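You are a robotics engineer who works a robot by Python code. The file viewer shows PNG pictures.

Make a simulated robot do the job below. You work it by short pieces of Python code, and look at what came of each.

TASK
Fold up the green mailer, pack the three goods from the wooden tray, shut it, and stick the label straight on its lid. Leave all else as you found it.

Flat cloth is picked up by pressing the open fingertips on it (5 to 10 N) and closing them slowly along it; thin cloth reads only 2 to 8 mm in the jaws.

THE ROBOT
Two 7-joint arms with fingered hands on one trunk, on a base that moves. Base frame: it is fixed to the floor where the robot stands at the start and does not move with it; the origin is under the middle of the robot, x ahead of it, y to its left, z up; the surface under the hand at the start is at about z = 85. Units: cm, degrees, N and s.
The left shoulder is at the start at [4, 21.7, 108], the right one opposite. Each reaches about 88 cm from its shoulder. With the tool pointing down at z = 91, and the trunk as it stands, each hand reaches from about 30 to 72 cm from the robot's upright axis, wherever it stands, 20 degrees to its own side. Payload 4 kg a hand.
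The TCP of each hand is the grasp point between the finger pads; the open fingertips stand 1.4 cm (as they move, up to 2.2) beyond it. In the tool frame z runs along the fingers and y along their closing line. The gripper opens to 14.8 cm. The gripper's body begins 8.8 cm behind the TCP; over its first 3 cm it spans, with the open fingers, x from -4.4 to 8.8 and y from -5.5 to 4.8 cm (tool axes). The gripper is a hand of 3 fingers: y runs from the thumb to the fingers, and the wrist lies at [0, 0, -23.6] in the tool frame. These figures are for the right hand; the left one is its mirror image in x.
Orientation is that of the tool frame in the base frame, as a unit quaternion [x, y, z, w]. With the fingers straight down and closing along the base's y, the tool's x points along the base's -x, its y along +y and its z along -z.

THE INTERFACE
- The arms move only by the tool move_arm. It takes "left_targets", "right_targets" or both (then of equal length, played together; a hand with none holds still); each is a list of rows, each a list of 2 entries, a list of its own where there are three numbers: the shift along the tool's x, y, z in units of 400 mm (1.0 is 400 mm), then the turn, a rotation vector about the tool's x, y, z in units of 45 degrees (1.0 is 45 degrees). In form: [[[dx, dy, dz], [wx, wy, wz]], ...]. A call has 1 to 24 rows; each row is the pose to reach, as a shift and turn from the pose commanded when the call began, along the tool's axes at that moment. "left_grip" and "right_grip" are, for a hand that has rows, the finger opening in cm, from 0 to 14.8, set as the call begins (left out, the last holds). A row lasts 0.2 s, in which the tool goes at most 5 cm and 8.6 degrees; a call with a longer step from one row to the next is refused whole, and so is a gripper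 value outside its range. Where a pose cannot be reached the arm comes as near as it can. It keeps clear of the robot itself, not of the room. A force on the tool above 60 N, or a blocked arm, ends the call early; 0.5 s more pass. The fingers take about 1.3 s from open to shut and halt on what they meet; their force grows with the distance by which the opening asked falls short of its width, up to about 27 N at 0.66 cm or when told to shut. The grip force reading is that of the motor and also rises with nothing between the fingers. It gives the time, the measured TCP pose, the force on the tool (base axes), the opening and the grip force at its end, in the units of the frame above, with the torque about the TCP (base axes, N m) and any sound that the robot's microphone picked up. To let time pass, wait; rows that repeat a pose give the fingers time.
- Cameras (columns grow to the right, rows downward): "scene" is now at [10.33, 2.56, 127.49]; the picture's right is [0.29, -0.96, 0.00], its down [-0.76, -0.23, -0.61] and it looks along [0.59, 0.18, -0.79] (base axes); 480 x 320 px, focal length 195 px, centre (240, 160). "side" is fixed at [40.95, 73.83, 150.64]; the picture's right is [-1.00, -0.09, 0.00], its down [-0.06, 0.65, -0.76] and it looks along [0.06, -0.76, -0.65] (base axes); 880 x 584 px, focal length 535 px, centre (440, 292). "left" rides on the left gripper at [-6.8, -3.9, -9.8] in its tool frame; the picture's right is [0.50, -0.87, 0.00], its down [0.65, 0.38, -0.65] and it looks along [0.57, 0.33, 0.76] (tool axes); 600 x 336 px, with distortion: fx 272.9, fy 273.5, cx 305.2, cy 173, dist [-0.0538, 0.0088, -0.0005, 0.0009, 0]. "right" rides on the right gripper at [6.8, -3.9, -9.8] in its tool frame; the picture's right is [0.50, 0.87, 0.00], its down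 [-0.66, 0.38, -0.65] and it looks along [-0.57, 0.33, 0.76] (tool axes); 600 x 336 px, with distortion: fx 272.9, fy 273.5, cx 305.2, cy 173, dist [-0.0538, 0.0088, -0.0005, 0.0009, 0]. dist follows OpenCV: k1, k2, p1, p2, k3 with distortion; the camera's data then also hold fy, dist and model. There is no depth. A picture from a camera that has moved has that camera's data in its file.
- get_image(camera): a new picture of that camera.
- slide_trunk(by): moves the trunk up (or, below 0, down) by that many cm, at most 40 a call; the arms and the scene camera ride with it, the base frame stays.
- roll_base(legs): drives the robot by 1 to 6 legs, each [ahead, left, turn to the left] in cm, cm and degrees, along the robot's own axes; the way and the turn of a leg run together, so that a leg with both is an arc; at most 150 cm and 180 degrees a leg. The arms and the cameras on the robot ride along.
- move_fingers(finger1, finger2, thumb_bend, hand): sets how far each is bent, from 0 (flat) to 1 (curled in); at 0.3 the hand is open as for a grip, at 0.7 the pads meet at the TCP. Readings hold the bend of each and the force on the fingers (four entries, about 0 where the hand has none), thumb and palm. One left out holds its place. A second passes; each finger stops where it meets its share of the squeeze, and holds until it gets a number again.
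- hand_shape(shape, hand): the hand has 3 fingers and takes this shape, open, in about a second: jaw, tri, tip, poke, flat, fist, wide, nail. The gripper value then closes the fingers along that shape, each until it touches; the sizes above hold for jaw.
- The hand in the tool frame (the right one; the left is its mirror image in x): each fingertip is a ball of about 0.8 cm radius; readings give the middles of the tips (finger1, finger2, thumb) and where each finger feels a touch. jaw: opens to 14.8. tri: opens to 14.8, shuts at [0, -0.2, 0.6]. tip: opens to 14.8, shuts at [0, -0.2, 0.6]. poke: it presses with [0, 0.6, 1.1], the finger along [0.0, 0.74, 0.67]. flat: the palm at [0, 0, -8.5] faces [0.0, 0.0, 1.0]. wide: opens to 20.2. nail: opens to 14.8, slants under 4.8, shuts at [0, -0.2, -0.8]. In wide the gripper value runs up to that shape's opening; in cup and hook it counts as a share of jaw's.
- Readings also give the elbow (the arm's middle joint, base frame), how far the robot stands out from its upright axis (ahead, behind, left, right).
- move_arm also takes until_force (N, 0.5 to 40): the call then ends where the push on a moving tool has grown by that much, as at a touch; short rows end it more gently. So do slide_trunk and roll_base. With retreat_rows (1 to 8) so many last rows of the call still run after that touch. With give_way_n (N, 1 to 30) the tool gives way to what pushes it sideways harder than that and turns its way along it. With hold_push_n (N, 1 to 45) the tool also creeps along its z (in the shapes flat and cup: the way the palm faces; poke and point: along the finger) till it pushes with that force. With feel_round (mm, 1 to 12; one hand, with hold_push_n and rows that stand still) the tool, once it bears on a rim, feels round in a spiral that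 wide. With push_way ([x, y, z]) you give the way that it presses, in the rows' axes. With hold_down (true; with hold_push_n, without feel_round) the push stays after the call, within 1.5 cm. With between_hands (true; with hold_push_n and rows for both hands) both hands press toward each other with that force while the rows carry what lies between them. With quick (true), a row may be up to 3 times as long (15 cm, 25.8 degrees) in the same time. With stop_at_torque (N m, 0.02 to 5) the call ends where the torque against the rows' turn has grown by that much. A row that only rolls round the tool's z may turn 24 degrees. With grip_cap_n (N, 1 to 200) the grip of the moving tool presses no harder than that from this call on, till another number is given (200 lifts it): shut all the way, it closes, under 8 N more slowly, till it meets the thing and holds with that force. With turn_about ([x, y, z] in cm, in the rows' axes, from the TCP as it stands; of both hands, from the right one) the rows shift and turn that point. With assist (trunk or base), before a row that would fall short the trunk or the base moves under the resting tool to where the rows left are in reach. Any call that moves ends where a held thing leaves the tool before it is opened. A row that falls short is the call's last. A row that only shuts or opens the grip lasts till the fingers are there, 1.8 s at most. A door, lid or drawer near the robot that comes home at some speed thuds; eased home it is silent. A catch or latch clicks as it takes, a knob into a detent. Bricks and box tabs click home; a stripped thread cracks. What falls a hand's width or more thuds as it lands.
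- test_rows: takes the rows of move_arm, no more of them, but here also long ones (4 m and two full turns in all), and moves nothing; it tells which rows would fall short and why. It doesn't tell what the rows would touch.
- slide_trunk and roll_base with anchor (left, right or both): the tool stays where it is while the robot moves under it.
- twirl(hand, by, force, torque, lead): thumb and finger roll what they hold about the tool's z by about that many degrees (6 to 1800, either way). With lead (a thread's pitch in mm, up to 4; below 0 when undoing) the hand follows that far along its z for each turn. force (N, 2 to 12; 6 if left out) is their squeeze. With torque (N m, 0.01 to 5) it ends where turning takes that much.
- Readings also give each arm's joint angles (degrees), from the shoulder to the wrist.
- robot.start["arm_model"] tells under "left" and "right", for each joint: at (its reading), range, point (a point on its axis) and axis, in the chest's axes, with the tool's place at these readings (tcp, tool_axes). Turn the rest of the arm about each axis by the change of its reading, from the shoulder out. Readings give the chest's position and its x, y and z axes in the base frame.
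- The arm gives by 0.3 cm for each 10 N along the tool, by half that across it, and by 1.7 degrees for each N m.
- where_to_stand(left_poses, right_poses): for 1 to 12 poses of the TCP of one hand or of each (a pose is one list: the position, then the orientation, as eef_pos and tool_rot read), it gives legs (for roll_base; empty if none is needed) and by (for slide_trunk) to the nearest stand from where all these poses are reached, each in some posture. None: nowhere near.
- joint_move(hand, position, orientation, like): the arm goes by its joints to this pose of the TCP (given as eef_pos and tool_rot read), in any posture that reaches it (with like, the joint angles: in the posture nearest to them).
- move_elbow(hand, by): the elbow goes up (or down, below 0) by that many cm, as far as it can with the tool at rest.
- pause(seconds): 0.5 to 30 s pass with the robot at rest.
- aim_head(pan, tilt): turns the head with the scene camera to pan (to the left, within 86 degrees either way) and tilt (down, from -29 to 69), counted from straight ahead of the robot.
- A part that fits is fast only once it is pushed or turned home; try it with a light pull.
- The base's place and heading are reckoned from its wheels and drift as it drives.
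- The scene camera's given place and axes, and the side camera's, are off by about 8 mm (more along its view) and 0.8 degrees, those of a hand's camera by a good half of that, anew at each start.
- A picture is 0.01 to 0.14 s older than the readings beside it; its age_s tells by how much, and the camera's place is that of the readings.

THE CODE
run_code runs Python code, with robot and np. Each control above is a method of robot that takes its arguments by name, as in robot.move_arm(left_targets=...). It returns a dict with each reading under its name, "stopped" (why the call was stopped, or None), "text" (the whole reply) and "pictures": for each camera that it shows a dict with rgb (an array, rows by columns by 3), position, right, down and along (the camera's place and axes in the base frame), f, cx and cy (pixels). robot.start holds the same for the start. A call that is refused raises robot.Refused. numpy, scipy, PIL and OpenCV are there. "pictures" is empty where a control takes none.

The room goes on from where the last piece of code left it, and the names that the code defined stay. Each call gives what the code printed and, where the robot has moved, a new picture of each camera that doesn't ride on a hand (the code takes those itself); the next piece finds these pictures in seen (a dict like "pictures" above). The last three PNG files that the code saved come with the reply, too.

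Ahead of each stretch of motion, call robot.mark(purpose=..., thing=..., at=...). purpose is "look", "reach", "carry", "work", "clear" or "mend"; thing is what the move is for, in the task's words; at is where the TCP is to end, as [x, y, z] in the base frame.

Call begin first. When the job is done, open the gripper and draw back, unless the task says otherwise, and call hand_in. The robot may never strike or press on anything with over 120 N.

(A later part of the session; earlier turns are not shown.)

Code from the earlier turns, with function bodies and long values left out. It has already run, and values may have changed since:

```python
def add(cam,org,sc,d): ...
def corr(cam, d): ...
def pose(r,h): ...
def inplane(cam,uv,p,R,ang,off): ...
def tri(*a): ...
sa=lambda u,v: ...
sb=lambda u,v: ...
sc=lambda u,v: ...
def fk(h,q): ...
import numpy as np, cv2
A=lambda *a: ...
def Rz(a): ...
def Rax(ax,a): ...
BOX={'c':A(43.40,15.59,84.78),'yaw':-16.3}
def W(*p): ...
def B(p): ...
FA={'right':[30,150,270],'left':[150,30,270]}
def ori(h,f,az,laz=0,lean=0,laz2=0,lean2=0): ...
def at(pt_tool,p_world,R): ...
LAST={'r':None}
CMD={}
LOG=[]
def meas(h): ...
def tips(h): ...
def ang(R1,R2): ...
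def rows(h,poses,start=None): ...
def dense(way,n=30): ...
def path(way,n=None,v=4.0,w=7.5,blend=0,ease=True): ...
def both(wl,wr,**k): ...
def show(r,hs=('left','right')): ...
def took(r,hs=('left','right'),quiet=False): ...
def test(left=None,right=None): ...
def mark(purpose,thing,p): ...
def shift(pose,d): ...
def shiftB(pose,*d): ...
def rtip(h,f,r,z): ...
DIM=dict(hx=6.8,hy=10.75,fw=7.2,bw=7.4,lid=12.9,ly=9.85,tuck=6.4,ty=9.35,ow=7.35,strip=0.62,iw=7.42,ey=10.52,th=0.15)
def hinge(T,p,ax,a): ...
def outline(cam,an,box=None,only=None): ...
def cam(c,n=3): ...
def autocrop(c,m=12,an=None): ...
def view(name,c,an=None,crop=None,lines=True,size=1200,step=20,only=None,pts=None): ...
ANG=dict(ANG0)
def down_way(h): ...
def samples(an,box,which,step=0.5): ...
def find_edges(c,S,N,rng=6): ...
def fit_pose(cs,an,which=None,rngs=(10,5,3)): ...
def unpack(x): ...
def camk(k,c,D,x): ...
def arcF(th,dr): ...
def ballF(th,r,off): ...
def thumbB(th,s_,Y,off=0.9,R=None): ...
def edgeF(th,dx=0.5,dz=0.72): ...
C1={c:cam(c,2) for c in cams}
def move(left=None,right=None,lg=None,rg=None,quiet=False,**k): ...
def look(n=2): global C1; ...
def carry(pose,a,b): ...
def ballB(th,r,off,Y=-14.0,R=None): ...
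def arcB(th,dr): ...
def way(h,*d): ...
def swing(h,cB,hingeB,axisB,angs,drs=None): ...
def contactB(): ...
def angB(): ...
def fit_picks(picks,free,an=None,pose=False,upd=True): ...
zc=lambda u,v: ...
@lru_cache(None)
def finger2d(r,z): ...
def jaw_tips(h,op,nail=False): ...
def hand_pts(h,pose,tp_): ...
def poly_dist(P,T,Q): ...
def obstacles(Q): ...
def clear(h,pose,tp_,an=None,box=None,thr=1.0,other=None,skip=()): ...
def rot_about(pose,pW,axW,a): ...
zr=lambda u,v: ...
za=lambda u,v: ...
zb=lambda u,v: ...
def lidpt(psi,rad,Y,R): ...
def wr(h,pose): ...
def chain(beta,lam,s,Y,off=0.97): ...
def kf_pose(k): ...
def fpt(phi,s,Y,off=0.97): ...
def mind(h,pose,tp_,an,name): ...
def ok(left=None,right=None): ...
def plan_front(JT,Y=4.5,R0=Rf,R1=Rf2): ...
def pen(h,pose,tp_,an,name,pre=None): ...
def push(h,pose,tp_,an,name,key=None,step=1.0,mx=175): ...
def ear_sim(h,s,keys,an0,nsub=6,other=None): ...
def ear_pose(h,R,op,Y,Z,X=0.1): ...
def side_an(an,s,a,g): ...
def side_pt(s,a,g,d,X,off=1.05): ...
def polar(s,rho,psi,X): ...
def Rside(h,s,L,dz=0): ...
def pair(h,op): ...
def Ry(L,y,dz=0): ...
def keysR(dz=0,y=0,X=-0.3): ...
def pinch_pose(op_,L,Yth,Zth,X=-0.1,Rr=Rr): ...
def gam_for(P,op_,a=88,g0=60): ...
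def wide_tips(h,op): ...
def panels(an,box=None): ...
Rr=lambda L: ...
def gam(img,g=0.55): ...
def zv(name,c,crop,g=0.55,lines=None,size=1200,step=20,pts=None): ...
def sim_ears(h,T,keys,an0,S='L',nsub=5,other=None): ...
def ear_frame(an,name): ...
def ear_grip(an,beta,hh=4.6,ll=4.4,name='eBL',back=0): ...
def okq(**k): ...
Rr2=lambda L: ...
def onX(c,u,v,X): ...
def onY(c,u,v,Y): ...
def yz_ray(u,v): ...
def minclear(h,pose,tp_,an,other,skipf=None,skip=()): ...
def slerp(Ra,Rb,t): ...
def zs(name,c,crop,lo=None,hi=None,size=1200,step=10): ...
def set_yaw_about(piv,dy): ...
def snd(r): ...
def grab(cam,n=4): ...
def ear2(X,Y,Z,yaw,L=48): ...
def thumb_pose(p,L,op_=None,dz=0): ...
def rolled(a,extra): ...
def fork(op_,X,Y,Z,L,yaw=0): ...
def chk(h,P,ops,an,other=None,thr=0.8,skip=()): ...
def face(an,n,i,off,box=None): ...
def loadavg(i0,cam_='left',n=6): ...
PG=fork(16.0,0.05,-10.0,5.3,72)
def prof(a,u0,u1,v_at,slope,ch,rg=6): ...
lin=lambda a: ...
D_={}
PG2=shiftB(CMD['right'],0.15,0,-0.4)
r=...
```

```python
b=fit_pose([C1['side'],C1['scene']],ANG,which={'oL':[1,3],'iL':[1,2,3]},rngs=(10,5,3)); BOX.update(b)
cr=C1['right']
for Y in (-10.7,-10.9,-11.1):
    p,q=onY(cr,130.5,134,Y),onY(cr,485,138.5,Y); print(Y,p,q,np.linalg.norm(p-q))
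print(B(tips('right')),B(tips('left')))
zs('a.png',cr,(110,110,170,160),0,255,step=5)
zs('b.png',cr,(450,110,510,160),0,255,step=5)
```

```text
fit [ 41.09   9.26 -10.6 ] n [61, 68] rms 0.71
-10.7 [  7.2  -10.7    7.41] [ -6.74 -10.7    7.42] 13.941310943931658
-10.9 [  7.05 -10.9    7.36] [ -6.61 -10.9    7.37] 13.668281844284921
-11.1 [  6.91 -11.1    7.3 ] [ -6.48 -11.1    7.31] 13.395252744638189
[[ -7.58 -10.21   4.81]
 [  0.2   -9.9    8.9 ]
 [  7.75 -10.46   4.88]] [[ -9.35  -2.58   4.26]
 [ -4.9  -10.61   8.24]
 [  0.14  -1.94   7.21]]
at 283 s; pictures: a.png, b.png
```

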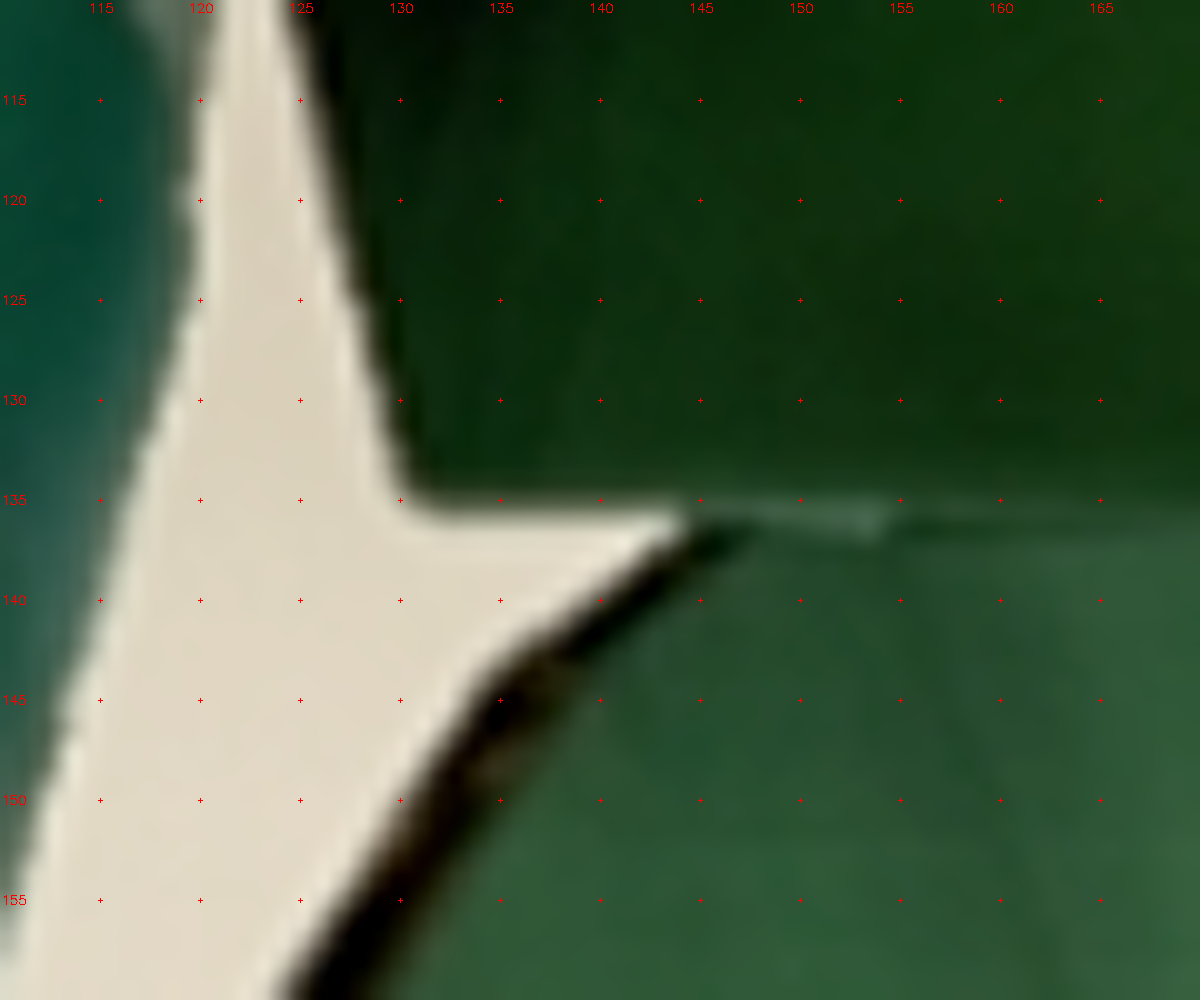

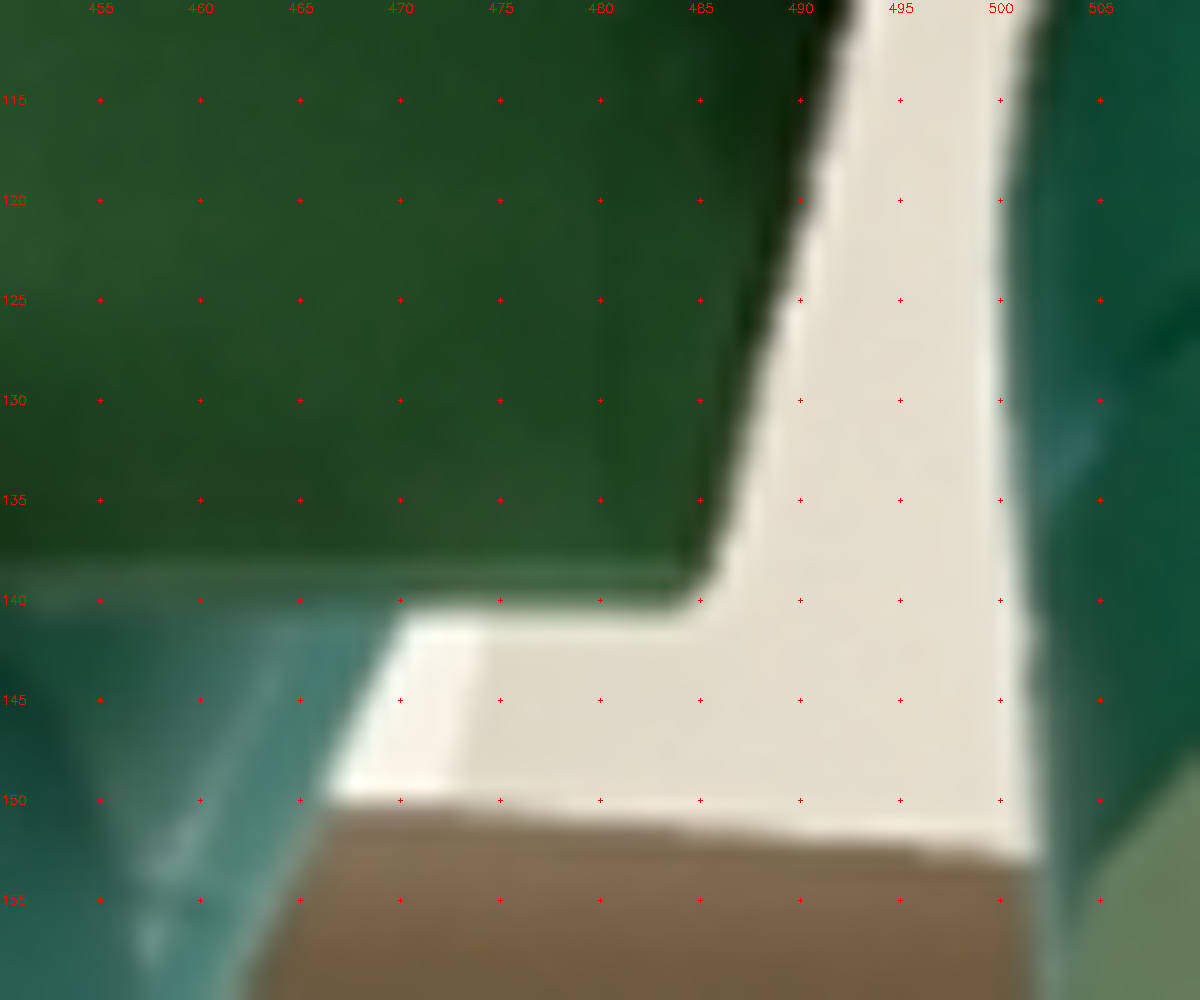

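```python
a_pre=C1['left']['rgb'].astype(float)
PG3=shiftB(CMD['right'],0.0,0.05,-1.8)
mark('work','green mailer right inner wall top',PG3[0])
r=move(right=path([CMD['right'],PG3],n=8,ease=False),until_force=18); snd(r); print(r['right_bend']); show(r,('left',))
look(6)
zs('a.png',C1['left'],(250,95,420,160),0,200)
zv('b.png',C1['left'],(0,0,600,336),0.6,None)
zv('c.png',C1['right'],(0,0,600,336),0.6,None)
```

```text
t 285.3 stopped: None
  right tcpB [ 0.22 -9.15  7.66] F_B [-0.1  -0.02  6.4 ] open 13.97 gf 5.5 ff [2.4, 4.8, 0.0, 0.1, 3.8, 0.1] q [52.8, 52.2, -48.7, 112.1, -81.3, 52.3, 65.8]
     tipsB [[-7.64, -10.1, 3.42], [0.27, -9.79, 7.18], [7.84, -10.53, 3.45]]
  + left_touch : [None, [5.22, 3.38, 1.31], None]
  + right_touch : [[7.08, 3.95, -0.96], [0.6, -0.4, -1.12], [0.14, -7.86, -0.52]]
  + right joints allow a turn about the tool's z of : [110.0, -230.0]
  + heard : click, click
   right err [0.12 0.07 0.27] 0.3 elbow [14.52, -40.35, 92.93]
['t: 285.3', 'heard: click, click']
[0.23, 0.78, 0.32]
t 285.3 stopped: None
  left tcpB [-4.79 -4.78  6.95] F_B [ 3.67 -2.77 18.4 ] open 10.22 gf 0.1 ff [0.1, 19.2, 0.0, 0.1, 0.0, 0.0] q [92.0, 20.3, -77.3, 115.7, -129.4, 99.8, 85.1]
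     tipsB [[-9.29, -2.54, 4.12], [-4.85, -10.79, 8.21], [0.21, -1.92, 7.04]]
  + left_touch : [None, [5.22, 3.38, 1.31], None]
  + right_touch : [[7.08, 3.95, -0.96], [0.6, -0.4, -1.12], [0.14, -7.86, -0.52]]
  + right joints allow a turn about the tool's z of : [110.0, -230.0]
  + heard : click, click
at 285 s; pictures: scene, side, a.png, b.png, c.png
```

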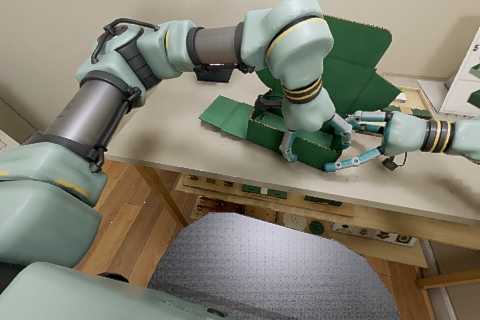

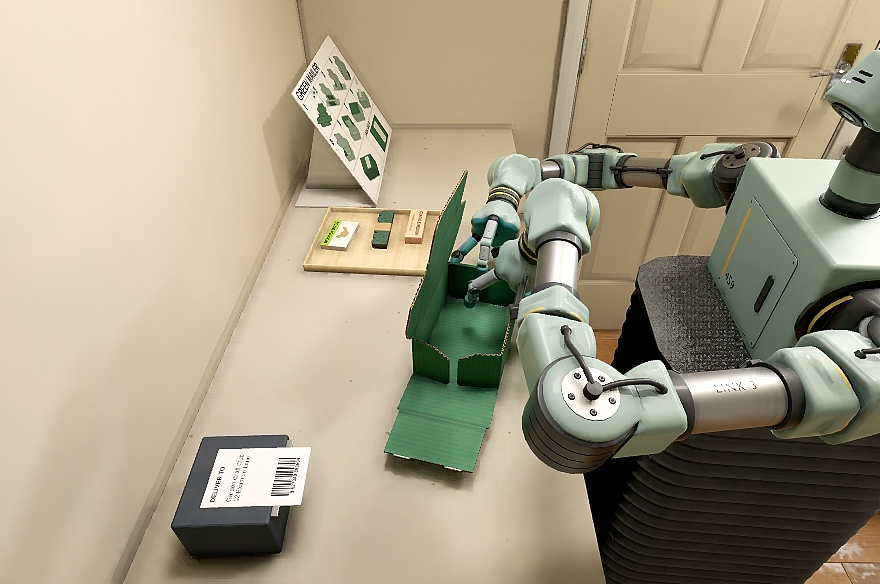

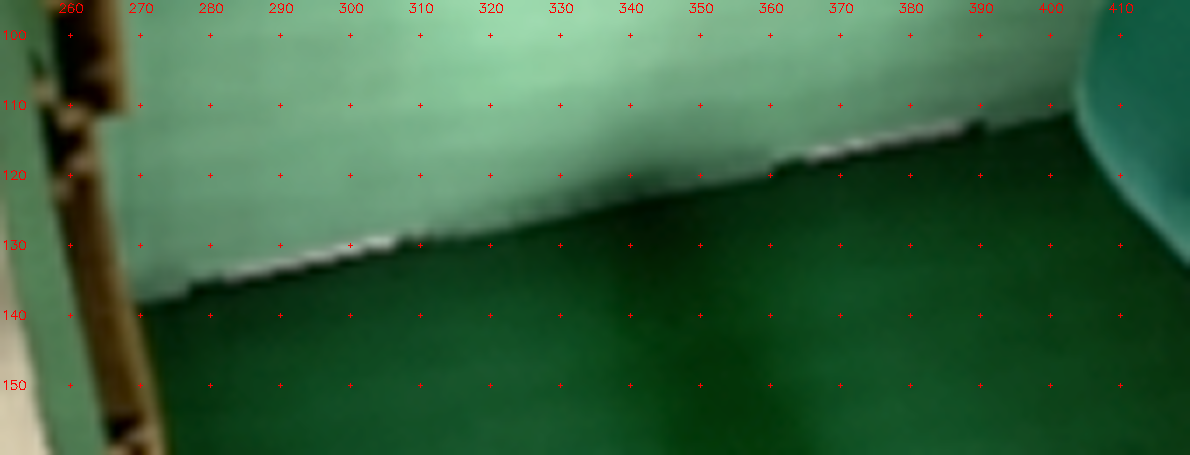

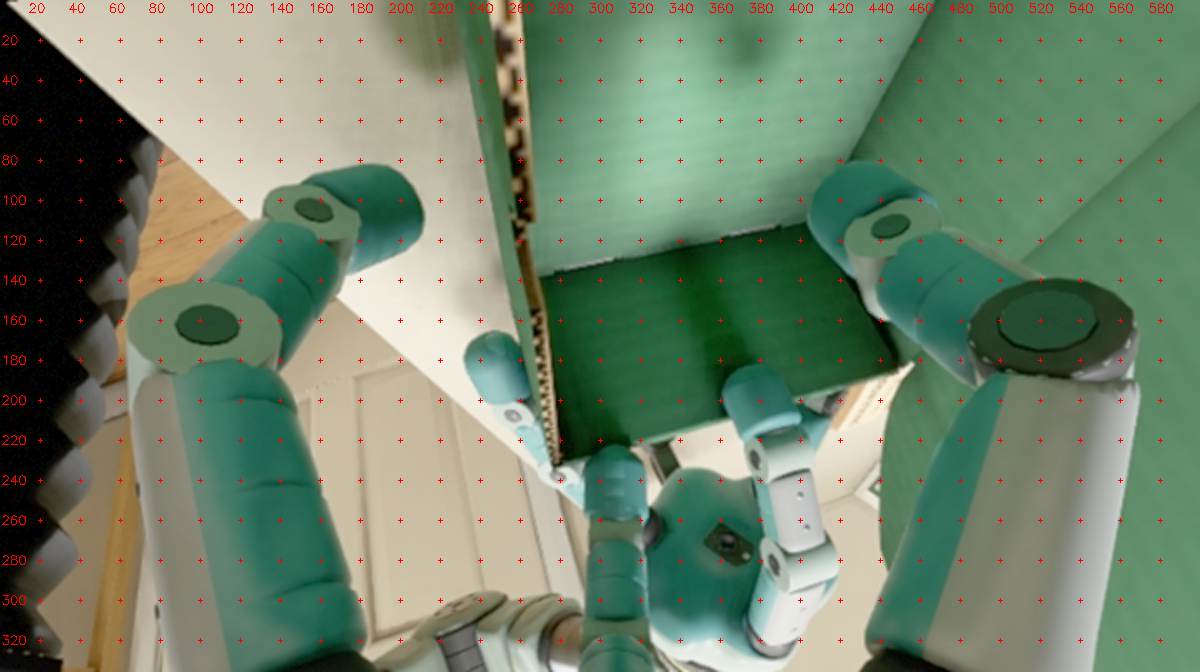

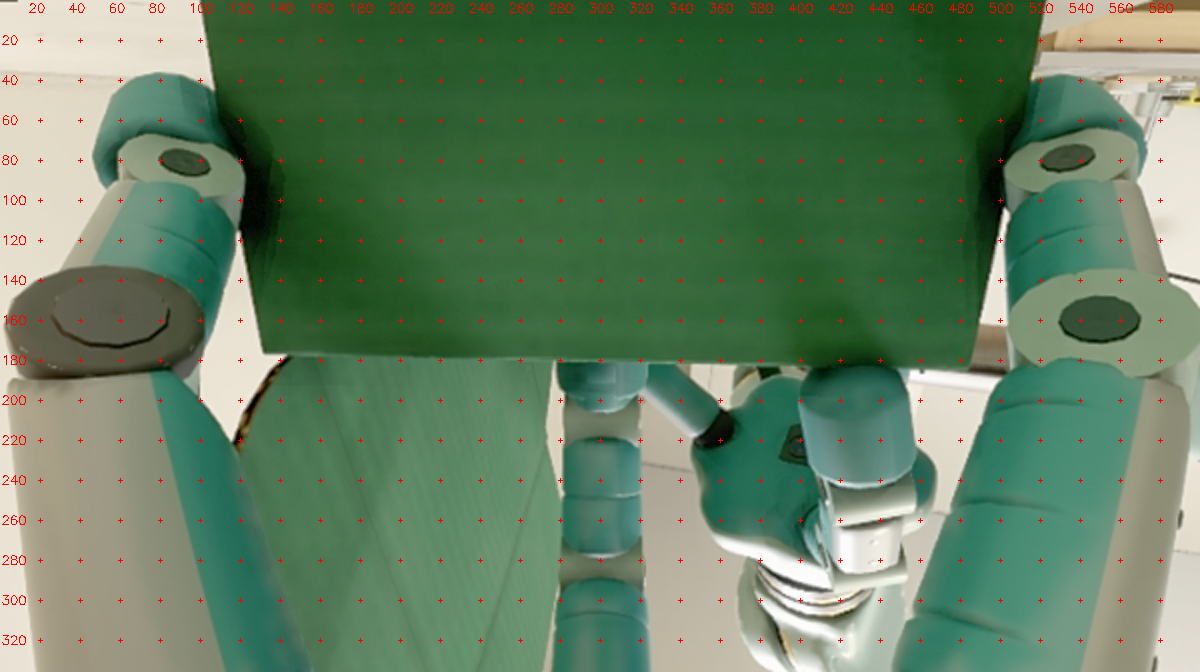

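```python
ANG.update(F=90,Bk=90,sR=90,iR=90,roll=4)
zv('a.png',C1['side'],(370,160,550,490),0.6,outline(C1['side'],ANG),step=10)
zv('b.png',C1['scene'],(190,80,350,180),0.6,outline(C1['scene'],ANG),step=10)
zv('c.png',C1['side'],(375,330,525,490),0.6,None,step=10)
```

```text
at 285 s; pictures: a.png, b.png, c.png
```

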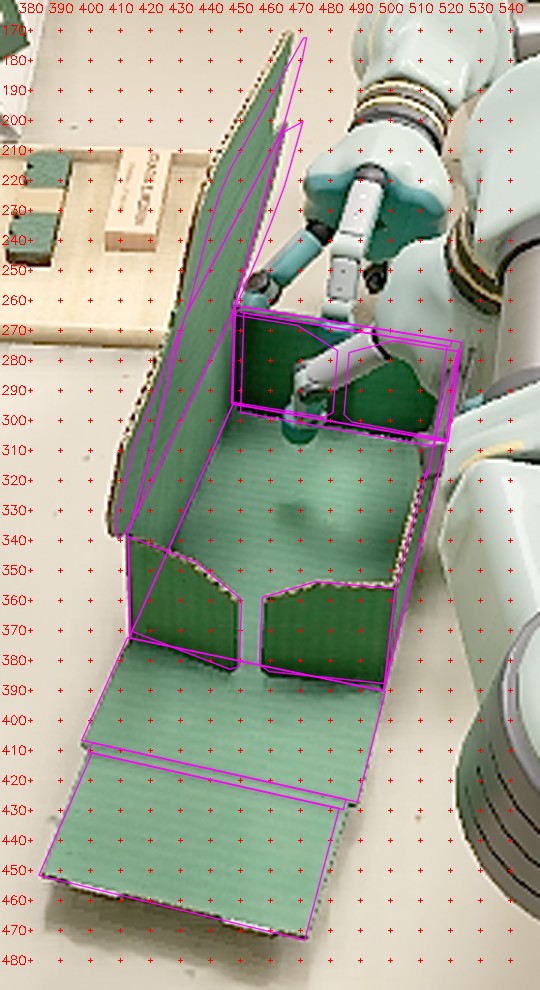

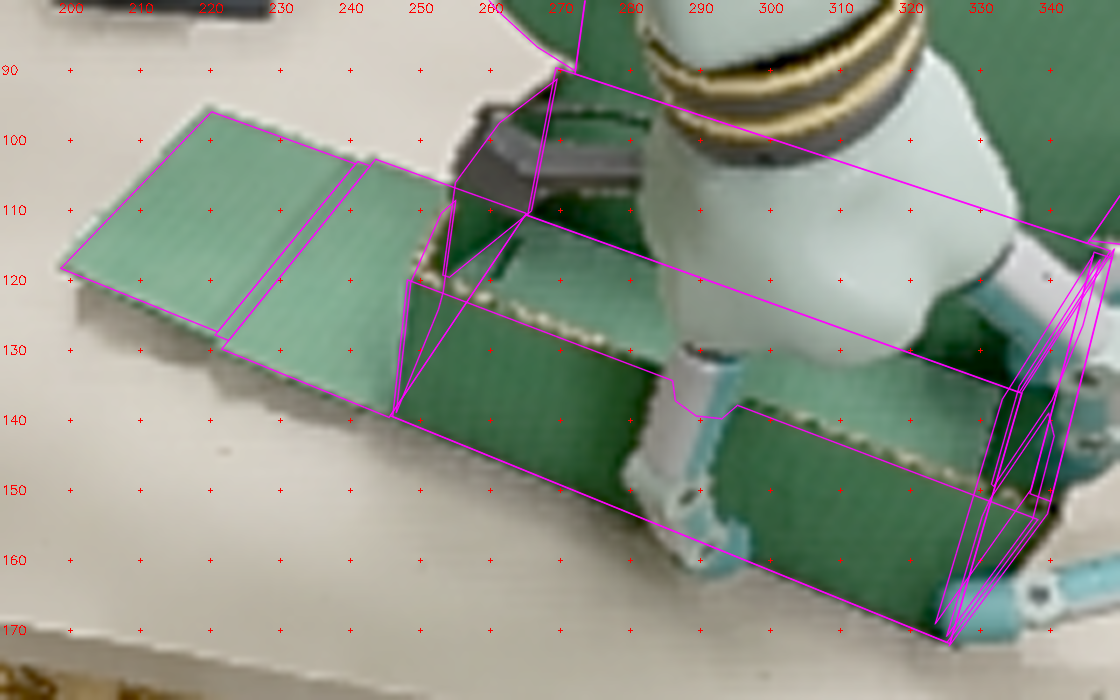

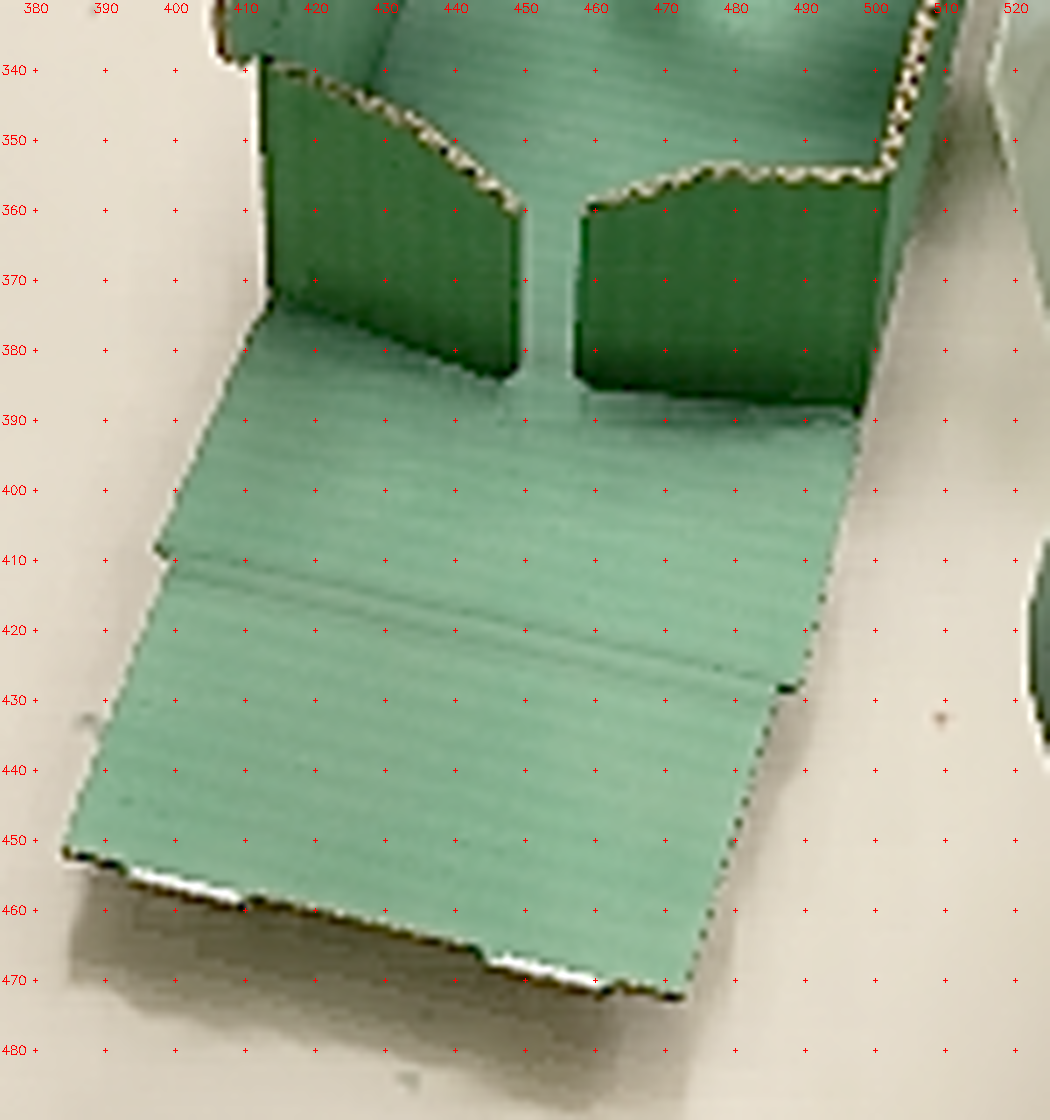

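```python
ANG.update(F=90.5,Bk=89.5,lid=10.5,roll=4)
othR=hand_pts('right',meas('right'),LAST['r']['right_fingertips'])
def lidball(th,s_,Y,off=1.0,an=None):
    a=dict(ANG if an is None else an); a['lid']=th-a['Bk']; T=panels(a)['lid'][1]
    return (T@A(DIM['hx']+DIM['bw']+s_,Y,DIM['th']*0.9+off-0.1,1))[:3],a
mL=meas('left'); PL0=CMD['left']; print(B(PL0[0]),B(mL[0]))
PL1=(mL[0]+A(0,0,0.5)+Rz(BOX['yaw'])@A(0,0.15,0),PL0[1])
PL2=shiftB(PL1,-0.6,1.5,4.8)
u1=path([PL0,PL1],n=6,ease=False)+path([PL1,PL2],n=2)
chk('left',u1[5:],[10]*3,ANG,othR)
opL=4.5; Tl=wide_tips('left',opL)
Ra=ori('left',2,25,165,40)
Rb=ori('left',2,35,150,30)
K=[]
for th,R_,Y in ((108,Ra,-0.5),(100,Ra,0),(88,Ra,0.3),(76,slerp(Ra,Rb,.3),0.6),(64,slerp(Ra,Rb,.65),1),(52,Rb,1.3)):
    p,a=lidball(th,10.5,Y); P=at(Tl[2],p,R_); K.append(P)
    if th>100: a=ANG
    print(th,B(p).round(1),B(P[0]).round(1),round(wr('left',P),1),clear('left',P,Tl,a,thr=1.2,other=othR))
```

```text
[-4.91 -4.59  5.96] [-4.79 -4.78  6.95]
0 [-4.8 -4.6  7.5] 10 wr 41.0 f1_tip/sR -0.2 f1_tip/iR -0.2 f1_tip/oR 0.2 f1_dist/sR 0.2 f1_dist/iR 0.2 f1_tip/eFR 0.4 f1_dist/oR 0.5
1 [-5.1 -3.9  9.8] 10 wr 41.1 
2 [-5.4 -3.1 12.2] 10 wr 41.3 
108 [ 2.7 -1.7 17.9] [ 0.1 -3.1 16.9] 39.8 f2_dist/lid 0.9 f2_mid/lid 1.0 f2_mid/tuck 1.0 f2_dist/tuck 1.1
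100 [ 4.1 -1.3 18.4] [ 1.5 -2.6 17.4] 41.1 f2_dist/lid -0.5 f2_mid/tuck -0.4 f2_mid/lid -0.4 f2_dist/tuck -0.1 f2_tip/lid -0.1 f2_prox/tuck 1.0
88 [ 6.3 -1.  18.8] [ 3.7 -2.3 17.7] 43.1 f2_dist/lid -0.2 f2_tip/lid -0.1 f2_dist/tuck 0.1 f2_mid/tuck 0.1 f2_mid/lid 0.1
76 [ 8.5 -0.7 18.7] [ 5.8 -2.1 17.9] 46.4 f2_tip/lid -0.1 f2_dist/lid -0.0 f2_dist/tuck 0.3 f2_mid/lid 0.5 f2_mid/tuck 0.5
64 [10.6 -0.2 18.1] [ 8.  -1.8 17.7] 49.8 f2_tip/lid -0.1 f2_dist/lid 0.0 f2_dist/tuck 0.6 f2_mid/lid 0.7 f2_mid/tuck 0.8
52 [12.6  0.1 17.2] [10.  -1.6 17. ] 53.0 f2_tip/lid -0.1 f2_dist/lid 0.1 f2_dist/tuck 0.8 f2_mid/lid 1.0 f2_mid/tuck 1.0
at 285 s; pictures: none, as the robot has not moved
```

```python
Ra=ori('left',2,35,160,46)
Rb=ori('left',2,45,145,38)
K=[];KA=[]
for th,R_,Y in ((110,Ra,0),(100,Ra,0.4),(88,Ra,0.8),(76,slerp(Ra,Rb,.3),1.1),(64,slerp(Ra,Rb,.65),1.4),(53,Rb,1.7)):
    p,a=lidball(th,8.8,Y); P=at(Tl[2],p,R_); K.append(P)
    if th>100: a=ANG
    KA.append(a)
    print(th,B(p).round(1),B(P[0]).round(1),round(wr('left',P),1),clear('left',P,Tl,a,thr=1.2,other=othR))
PT0=thumb_pose(W(0,29.6,1.4),50,4.5); print(B(PT0[0]),wr('left',PT0))
Pm1=(W(1.0,8,15.5),slerp(Rb,PT0[1],0.35))
Pm2=(W(-0.6,21,12.5),slerp(Rb,PT0[1],0.8))
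Pm3=shiftB(PT0,0,0.6,4)
v1=path([PL2]+K,blend=1.0,v=2.6,w=7)
v2=path([K[-1],Pm1,Pm2,Pm3,PT0],blend=2.0,v=4,w=7.5)
print(len(v1),len(v2))
a_=dict(ANG); a_['lid']=0
chk('left',v1[:5],[8,6,4.5,4.5,4.5],ANG,othR,thr=1.2)
chk('left',v2,[4.5]*len(v2),a_,othR,thr=1.2)
print(ok(left=u1))
sv=CMD['left']; 
print(robot.test_rows(left_targets=rows('left',[PL2,K[0],K[2],K[-1],Pm1,Pm2,Pm3,PT0]))['text'])
```

```text
110 [ 3.  -1.1 16.2] [ 0.6 -2.9 15.4] 37.5 
100 [ 4.4 -0.7 16.8] [ 2.  -2.5 15.9] 38.9 f2_dist/lid -0.3 f2_mid/lid -0.1 f2_tip/lid -0.1 f2_mid/tuck 0.5
88 [ 6.2 -0.4 17.1] [ 3.8 -2.2 16.3] 40.6 f2_tip/lid -0.1 f2_dist/lid -0.1 f2_mid/lid 0.4
76 [ 8.1 -0.1 17.1] [ 5.6 -1.9 16.5] 43.5 f2_tip/lid -0.1 f2_dist/lid -0.0 f2_mid/lid 0.6
64 [ 9.9  0.3 16.6] [ 7.5 -1.7 16.4] 46.6 f2_tip/lid -0.1 f2_dist/lid 0.0 f2_mid/lid 0.9
53 [11.4  0.6 15.9] [ 9.  -1.4 16.1] 49.4 f2_tip/lid -0.1 f2_dist/lid 0.1 f2_mid/lid 1.0
[ 0.   28.1   4.12] 60.470641131175725
9 12
0 [-4.6 -3.1 12.7] 8 wr 40.7 
1 [-3.1 -3.  13.5] 6 wr 39.6 
2 [-1.6 -3.  14.2] 4.5 wr 38.7 
3 [-0.1 -2.9 15. ] 4.5 wr 37.8 
4 [ 2.  -2.5 15.9] 4.5 wr 38.9 f2_dist/lid -0.3 f2_mid/lid -0.2 f2_tip/lid -0.1 f2_mid/tuck 0.4
0 [ 7.7  0.1 16. ] 4.5 wr 48.8 f1_mid/tuck -0.9 f2_prox/tuck -0.8 f1_mid/lid -0.7 palm/tuck -0.6 f2_prox/lid -0.5 f1_prox/tuck -0.2 f1_dist/lid 0.2 f0_tip/lid 0.4 f1_tip/lid 0.7 f1_prox/lid 0.8 f0_dist/lid 0.9
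1 [ 5.4  2.8 15.8] 4.5 wr 47.9 f2_mid/dL -0.6 f2_prox/dL -0.6 f1_tip/lid -0.5 f2_mid/lid -0.5 f1_dist/lid -0.5 f2_prox/lid -0.4 f2_tip/lid -0.3 f2_dist/lid -0.2 f1_mid/lid -0.0 f1_mid/tuck 0.4 f2_prox/tuck 0.9 palm/tuck 1.0
2 [ 3.1  5.6 15.6] 4.5 wr 47.2 f2_dist/dL 0.5 f2_mid/dL 0.5 f2_dist/lid 0.6 f2_tip/lid 0.8 f2_mid/lid 1.1 f2_tip/dL 1.2
3 [ 1.2  8.4 15.4] 4.5 wr 47.0 
4 [ 0.6 11.3 14.7] 4.5 wr 48.3 
5 [ 0.2 14.2 14.1] 4.5 wr 50.0 
6 [-0.1 17.2 13.4] 4.5 wr 51.8 
7 [-0.5 20.1 12.7] 4.5 wr 53.9 
8 [-0.4 23.5 11.1] 4.5 wr 56.4 
9 [-0.2 26.7  9.2] 4.5 wr 59.1 
10 [ 0.  28.4  6.2] 4.5 wr 60.6 
11 [ 0.  28.1  4.1] 4.5 wr 60.5 f2_dist/table 0.4 f2_tip/table 0.6 f2_mid/table 0.6
OK
every row is in reach
left fingertips at the last pose, as now bent (base frame): [[40.8, 35.5, 90.9], [50.9, 33.5, 91.1], [46.7, 40.1, 84.3]]
at 285 s; pictures: scene, side
```

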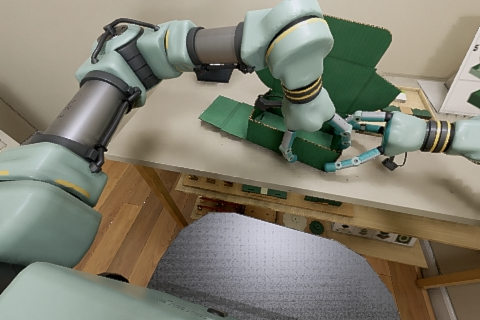

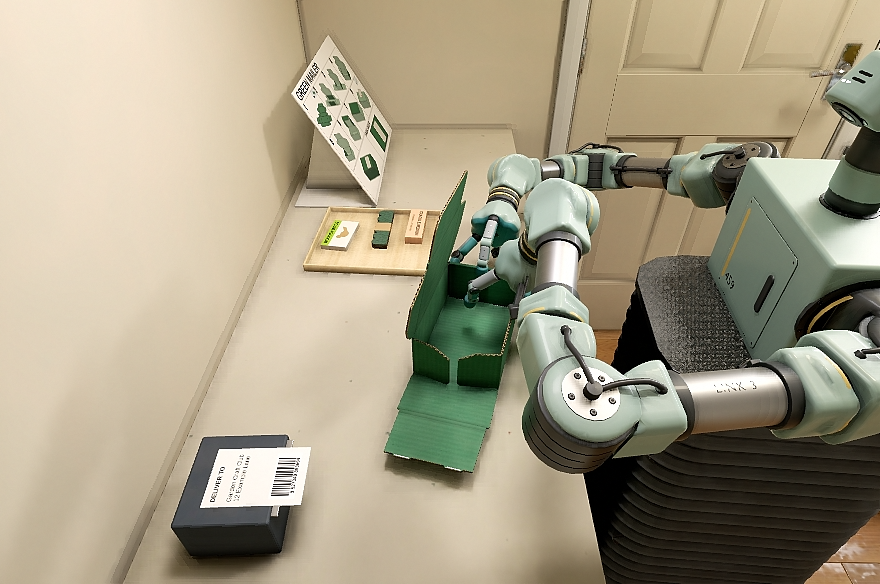

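```python
mark('clear','green mailer right wall',PL2[0])
r=move(left=u1); snd(r); show(r,('right',))
look(2)
zv('a.png',C1['side'],(370,160,550,490),0.6,outline(C1['side'],ANG),step=10)
zv('b.png',C1['left'],(0,0,600,336),0.6,None)
```

```text
t 287.5 stopped: None
  left tcpB [-5.51 -3.16 12.19] F_B [-0.26 -0.76 -1.  ] open 9.74 gf 0.1 ff [0.0, 0.0, 0.1, 0.1, 0.1, 0.0] q [99.2, 21.3, -75.1, 113.9, -122.9, 105.0, 80.4]
     tipsB [[-10.02, -0.75, 9.51], [-5.64, -8.83, 13.0], [-0.49, -0.35, 12.36]]
  + right_touch : [[7.14, 4.05, -0.95], [0.68, -0.45, -1.27], [0.19, -7.72, -0.7]]
  + left joints allow a turn about the tool's z of : [260.0, -120.0]
   left err [-0.12 -0.02 -0.06] 0.0 elbow [29.07, 41.25, 112.55]
['t: 287.5']
t 287.5 stopped: None
  right tcpB [ 0.17 -9.09  7.45] F_B [-0.58 -1.23  2.4 ] open 14.05 gf 4.8 ff [2.9, 3.7, 0.1, 0.0, 3.0, 0.1] q [52.6, 52.1, -48.7, 112.1, -81.2, 52.4, 65.9]
     tipsB [[-7.8, -10.25, 3.21], [0.19, -10.01, 7.03], [7.75, -10.44, 3.17]]
  + right_touch : [[7.14, 4.05, -0.95], [0.68, -0.45, -1.27], [0.19, -7.72, -0.7]]
  + left joints allow a turn about the tool's z of : [260.0, -120.0]
at 288 s; pictures: scene, side, a.png, b.png
```

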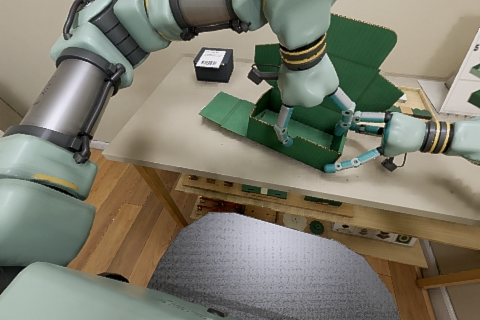

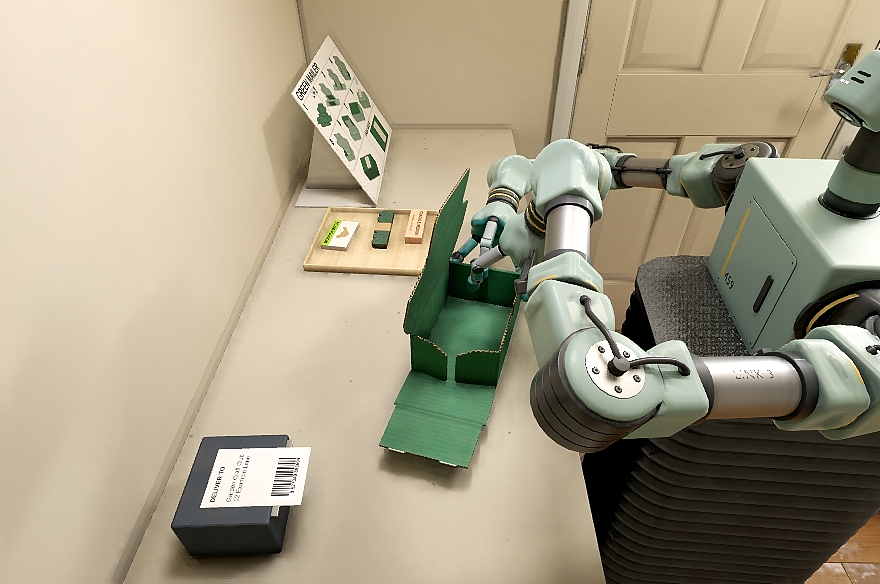

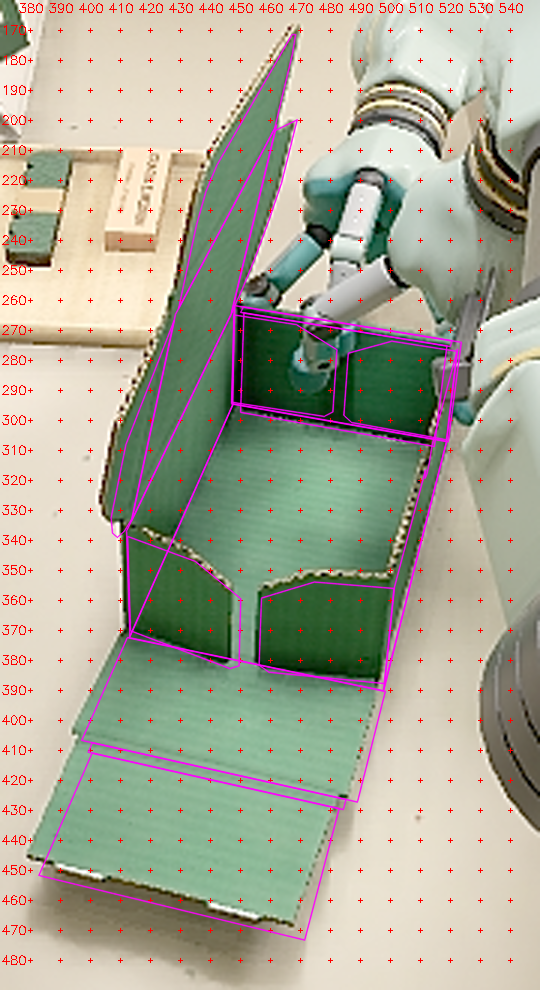

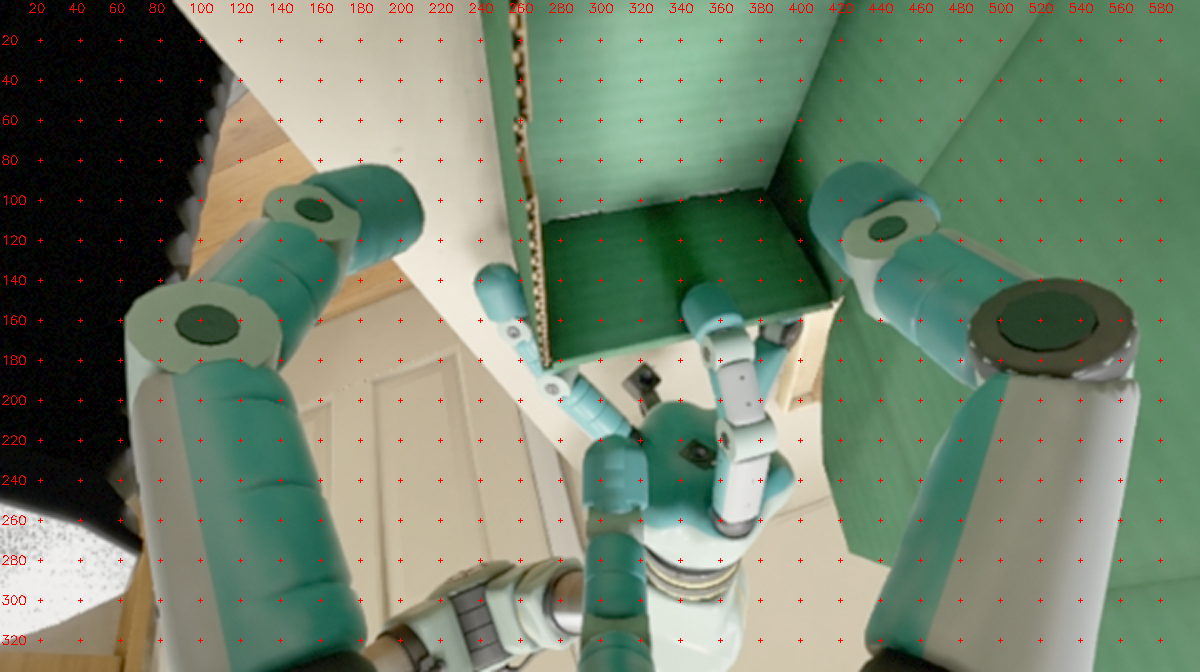

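```python
Kb=(shiftB(K[2],-1.5,2.5,-0.2)[0],slerp(Rb,PT0[1],0.1))
Pm1=(W(0.3,9,15.8),slerp(Rb,PT0[1],0.4))
Pm2=(W(-0.2,21,13.5),slerp(Rb,PT0[1],0.85))
v1=path([CMD['left']]+K,blend=1.0,v=2.4,w=7)
v2=path([K[-1],K[3],Kb,Pm1,Pm2],blend=1.5,v=3.4,w=7.5)
print(len(v1),len(v2),ok(left=v1+v2))
mark('work','green mailer lid',K[-1][0])
r=move(left=v1,lg=4.5); snd(r); show(r,('right',))
look(1)
zv('a.png',C1['side'],(330,160,550,490),0.6,None,step=10)
if not r['stopped']:
    mark('reach','green mailer left side wall',Pm2[0])
    v2=path([CMD['left'],K[3],Kb,Pm1,Pm2],blend=1.5,v=3.4,w=7.5)
    r=move(left=v2); snd(r); show(r,('right',))
    look(3)
    zv('b.png',C1['side'],(330,160,550,490),0.6,None,step=10)
    zv('c.png',C1['scene'],(190,0,400,180),0.6,None,step=10)
```

```text
9 12 OK
t 289.9 stopped: None
  left tcpB [ 8.8  -1.46 16.1 ] F_B [-2.75 -0.52  1.1 ] open 4.41 gf 0.1 ff [0.0, 0.0, 0.1, 0.0, 2.7, 0.0] q [94.6, 20.5, -70.3, 93.9, -129.8, 92.4, 80.7]
     tipsB [[6.71, -1.24, 13.88], [9.51, -4.3, 17.03], [11.13, 0.6, 16.02]]
  + left_touch : [None, None, [0.48, -3.23, 1.55]]
  + right_touch : [[7.18, 3.92, -0.8], [0.45, -0.4, -1.3], [0.12, -8.05, -0.31]]
  + left joints allow a turn about the tool's z of : [260.0, -110.0]
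   left err [-0.22 -0.07  0.03] 0.1 elbow [29.41, 41.06, 109.47]
['t: 289.9']
t 289.9 stopped: None
  right tcpB [ 0.26 -8.99  7.52] F_B [2.75 1.63 4.2 ] open 14.08 gf 6.1 ff [2.0, 5.7, 0.0, 0.1, 4.4, 0.0] q [52.7, 52.0, -48.8, 112.0, -81.3, 52.2, 66.0]
     tipsB [[-7.7, -9.91, 3.26], [0.39, -9.75, 7.22], [7.84, -10.36, 3.18]]
  + left_touch : [None, None, [0.48, -3.23, 1.55]]
  + right_touch : [[7.18, 3.92, -0.8], [0.45, -0.4, -1.3], [0.12, -8.05, -0.31]]
  + left joints allow a turn about the tool's z of : [260.0, -110.0]
t 292.9 stopped: None
  left tcpB [-0.44 21.01 13.42] F_B [-0.31 -1.07  0.5 ] open 4.57 gf 0.0 ff [0.0, 0.1, 0.0, 0.0, 0.1, 0.0] q [84.7, 46.2, -60.8, 76.2, -97.0, 114.1, 71.8]
     tipsB [[-3.19, 19.68, 13.64], [1.96, 19.35, 14.36], [0.06, 22.8, 10.82]]
  + right_touch : [[7.4, 3.86, -0.67], [0.34, -0.49, -1.29], [0.12, -8.03, -0.17]]
  + left joints allow a turn about the tool's z of : [240.0, -100.0]
   left err [-0.24  0.01 -0.08] 0.4 elbow [21.74, 55.25, 104.61]
['t: 292.9']
t 292.9 stopped: None
  right tcpB [ 0.08 -9.04  7.41] F_B [ 1.7  -0.39  0.  ] open 14.08 gf 4.2 ff [2.4, 3.0, 0.0, 0.0, 3.2, 0.0] q [52.5, 52.2, -48.7, 112.1, -81.2, 52.3, 65.7]
     tipsB [[-7.82, -10.2, 2.84], [0.34, -9.69, 7.14], [7.74, -10.33, 3.13]]
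  + right_touch : [[7.4, 3.86, -0.67], [0.34, -0.49, -1.29], [0.12, -8.03, -0.17]]
  + left joints allow a turn about the tool's z of : [240.0, -100.0]
at 293 s; pictures: scene, side, a.png, b.png, c.png
```

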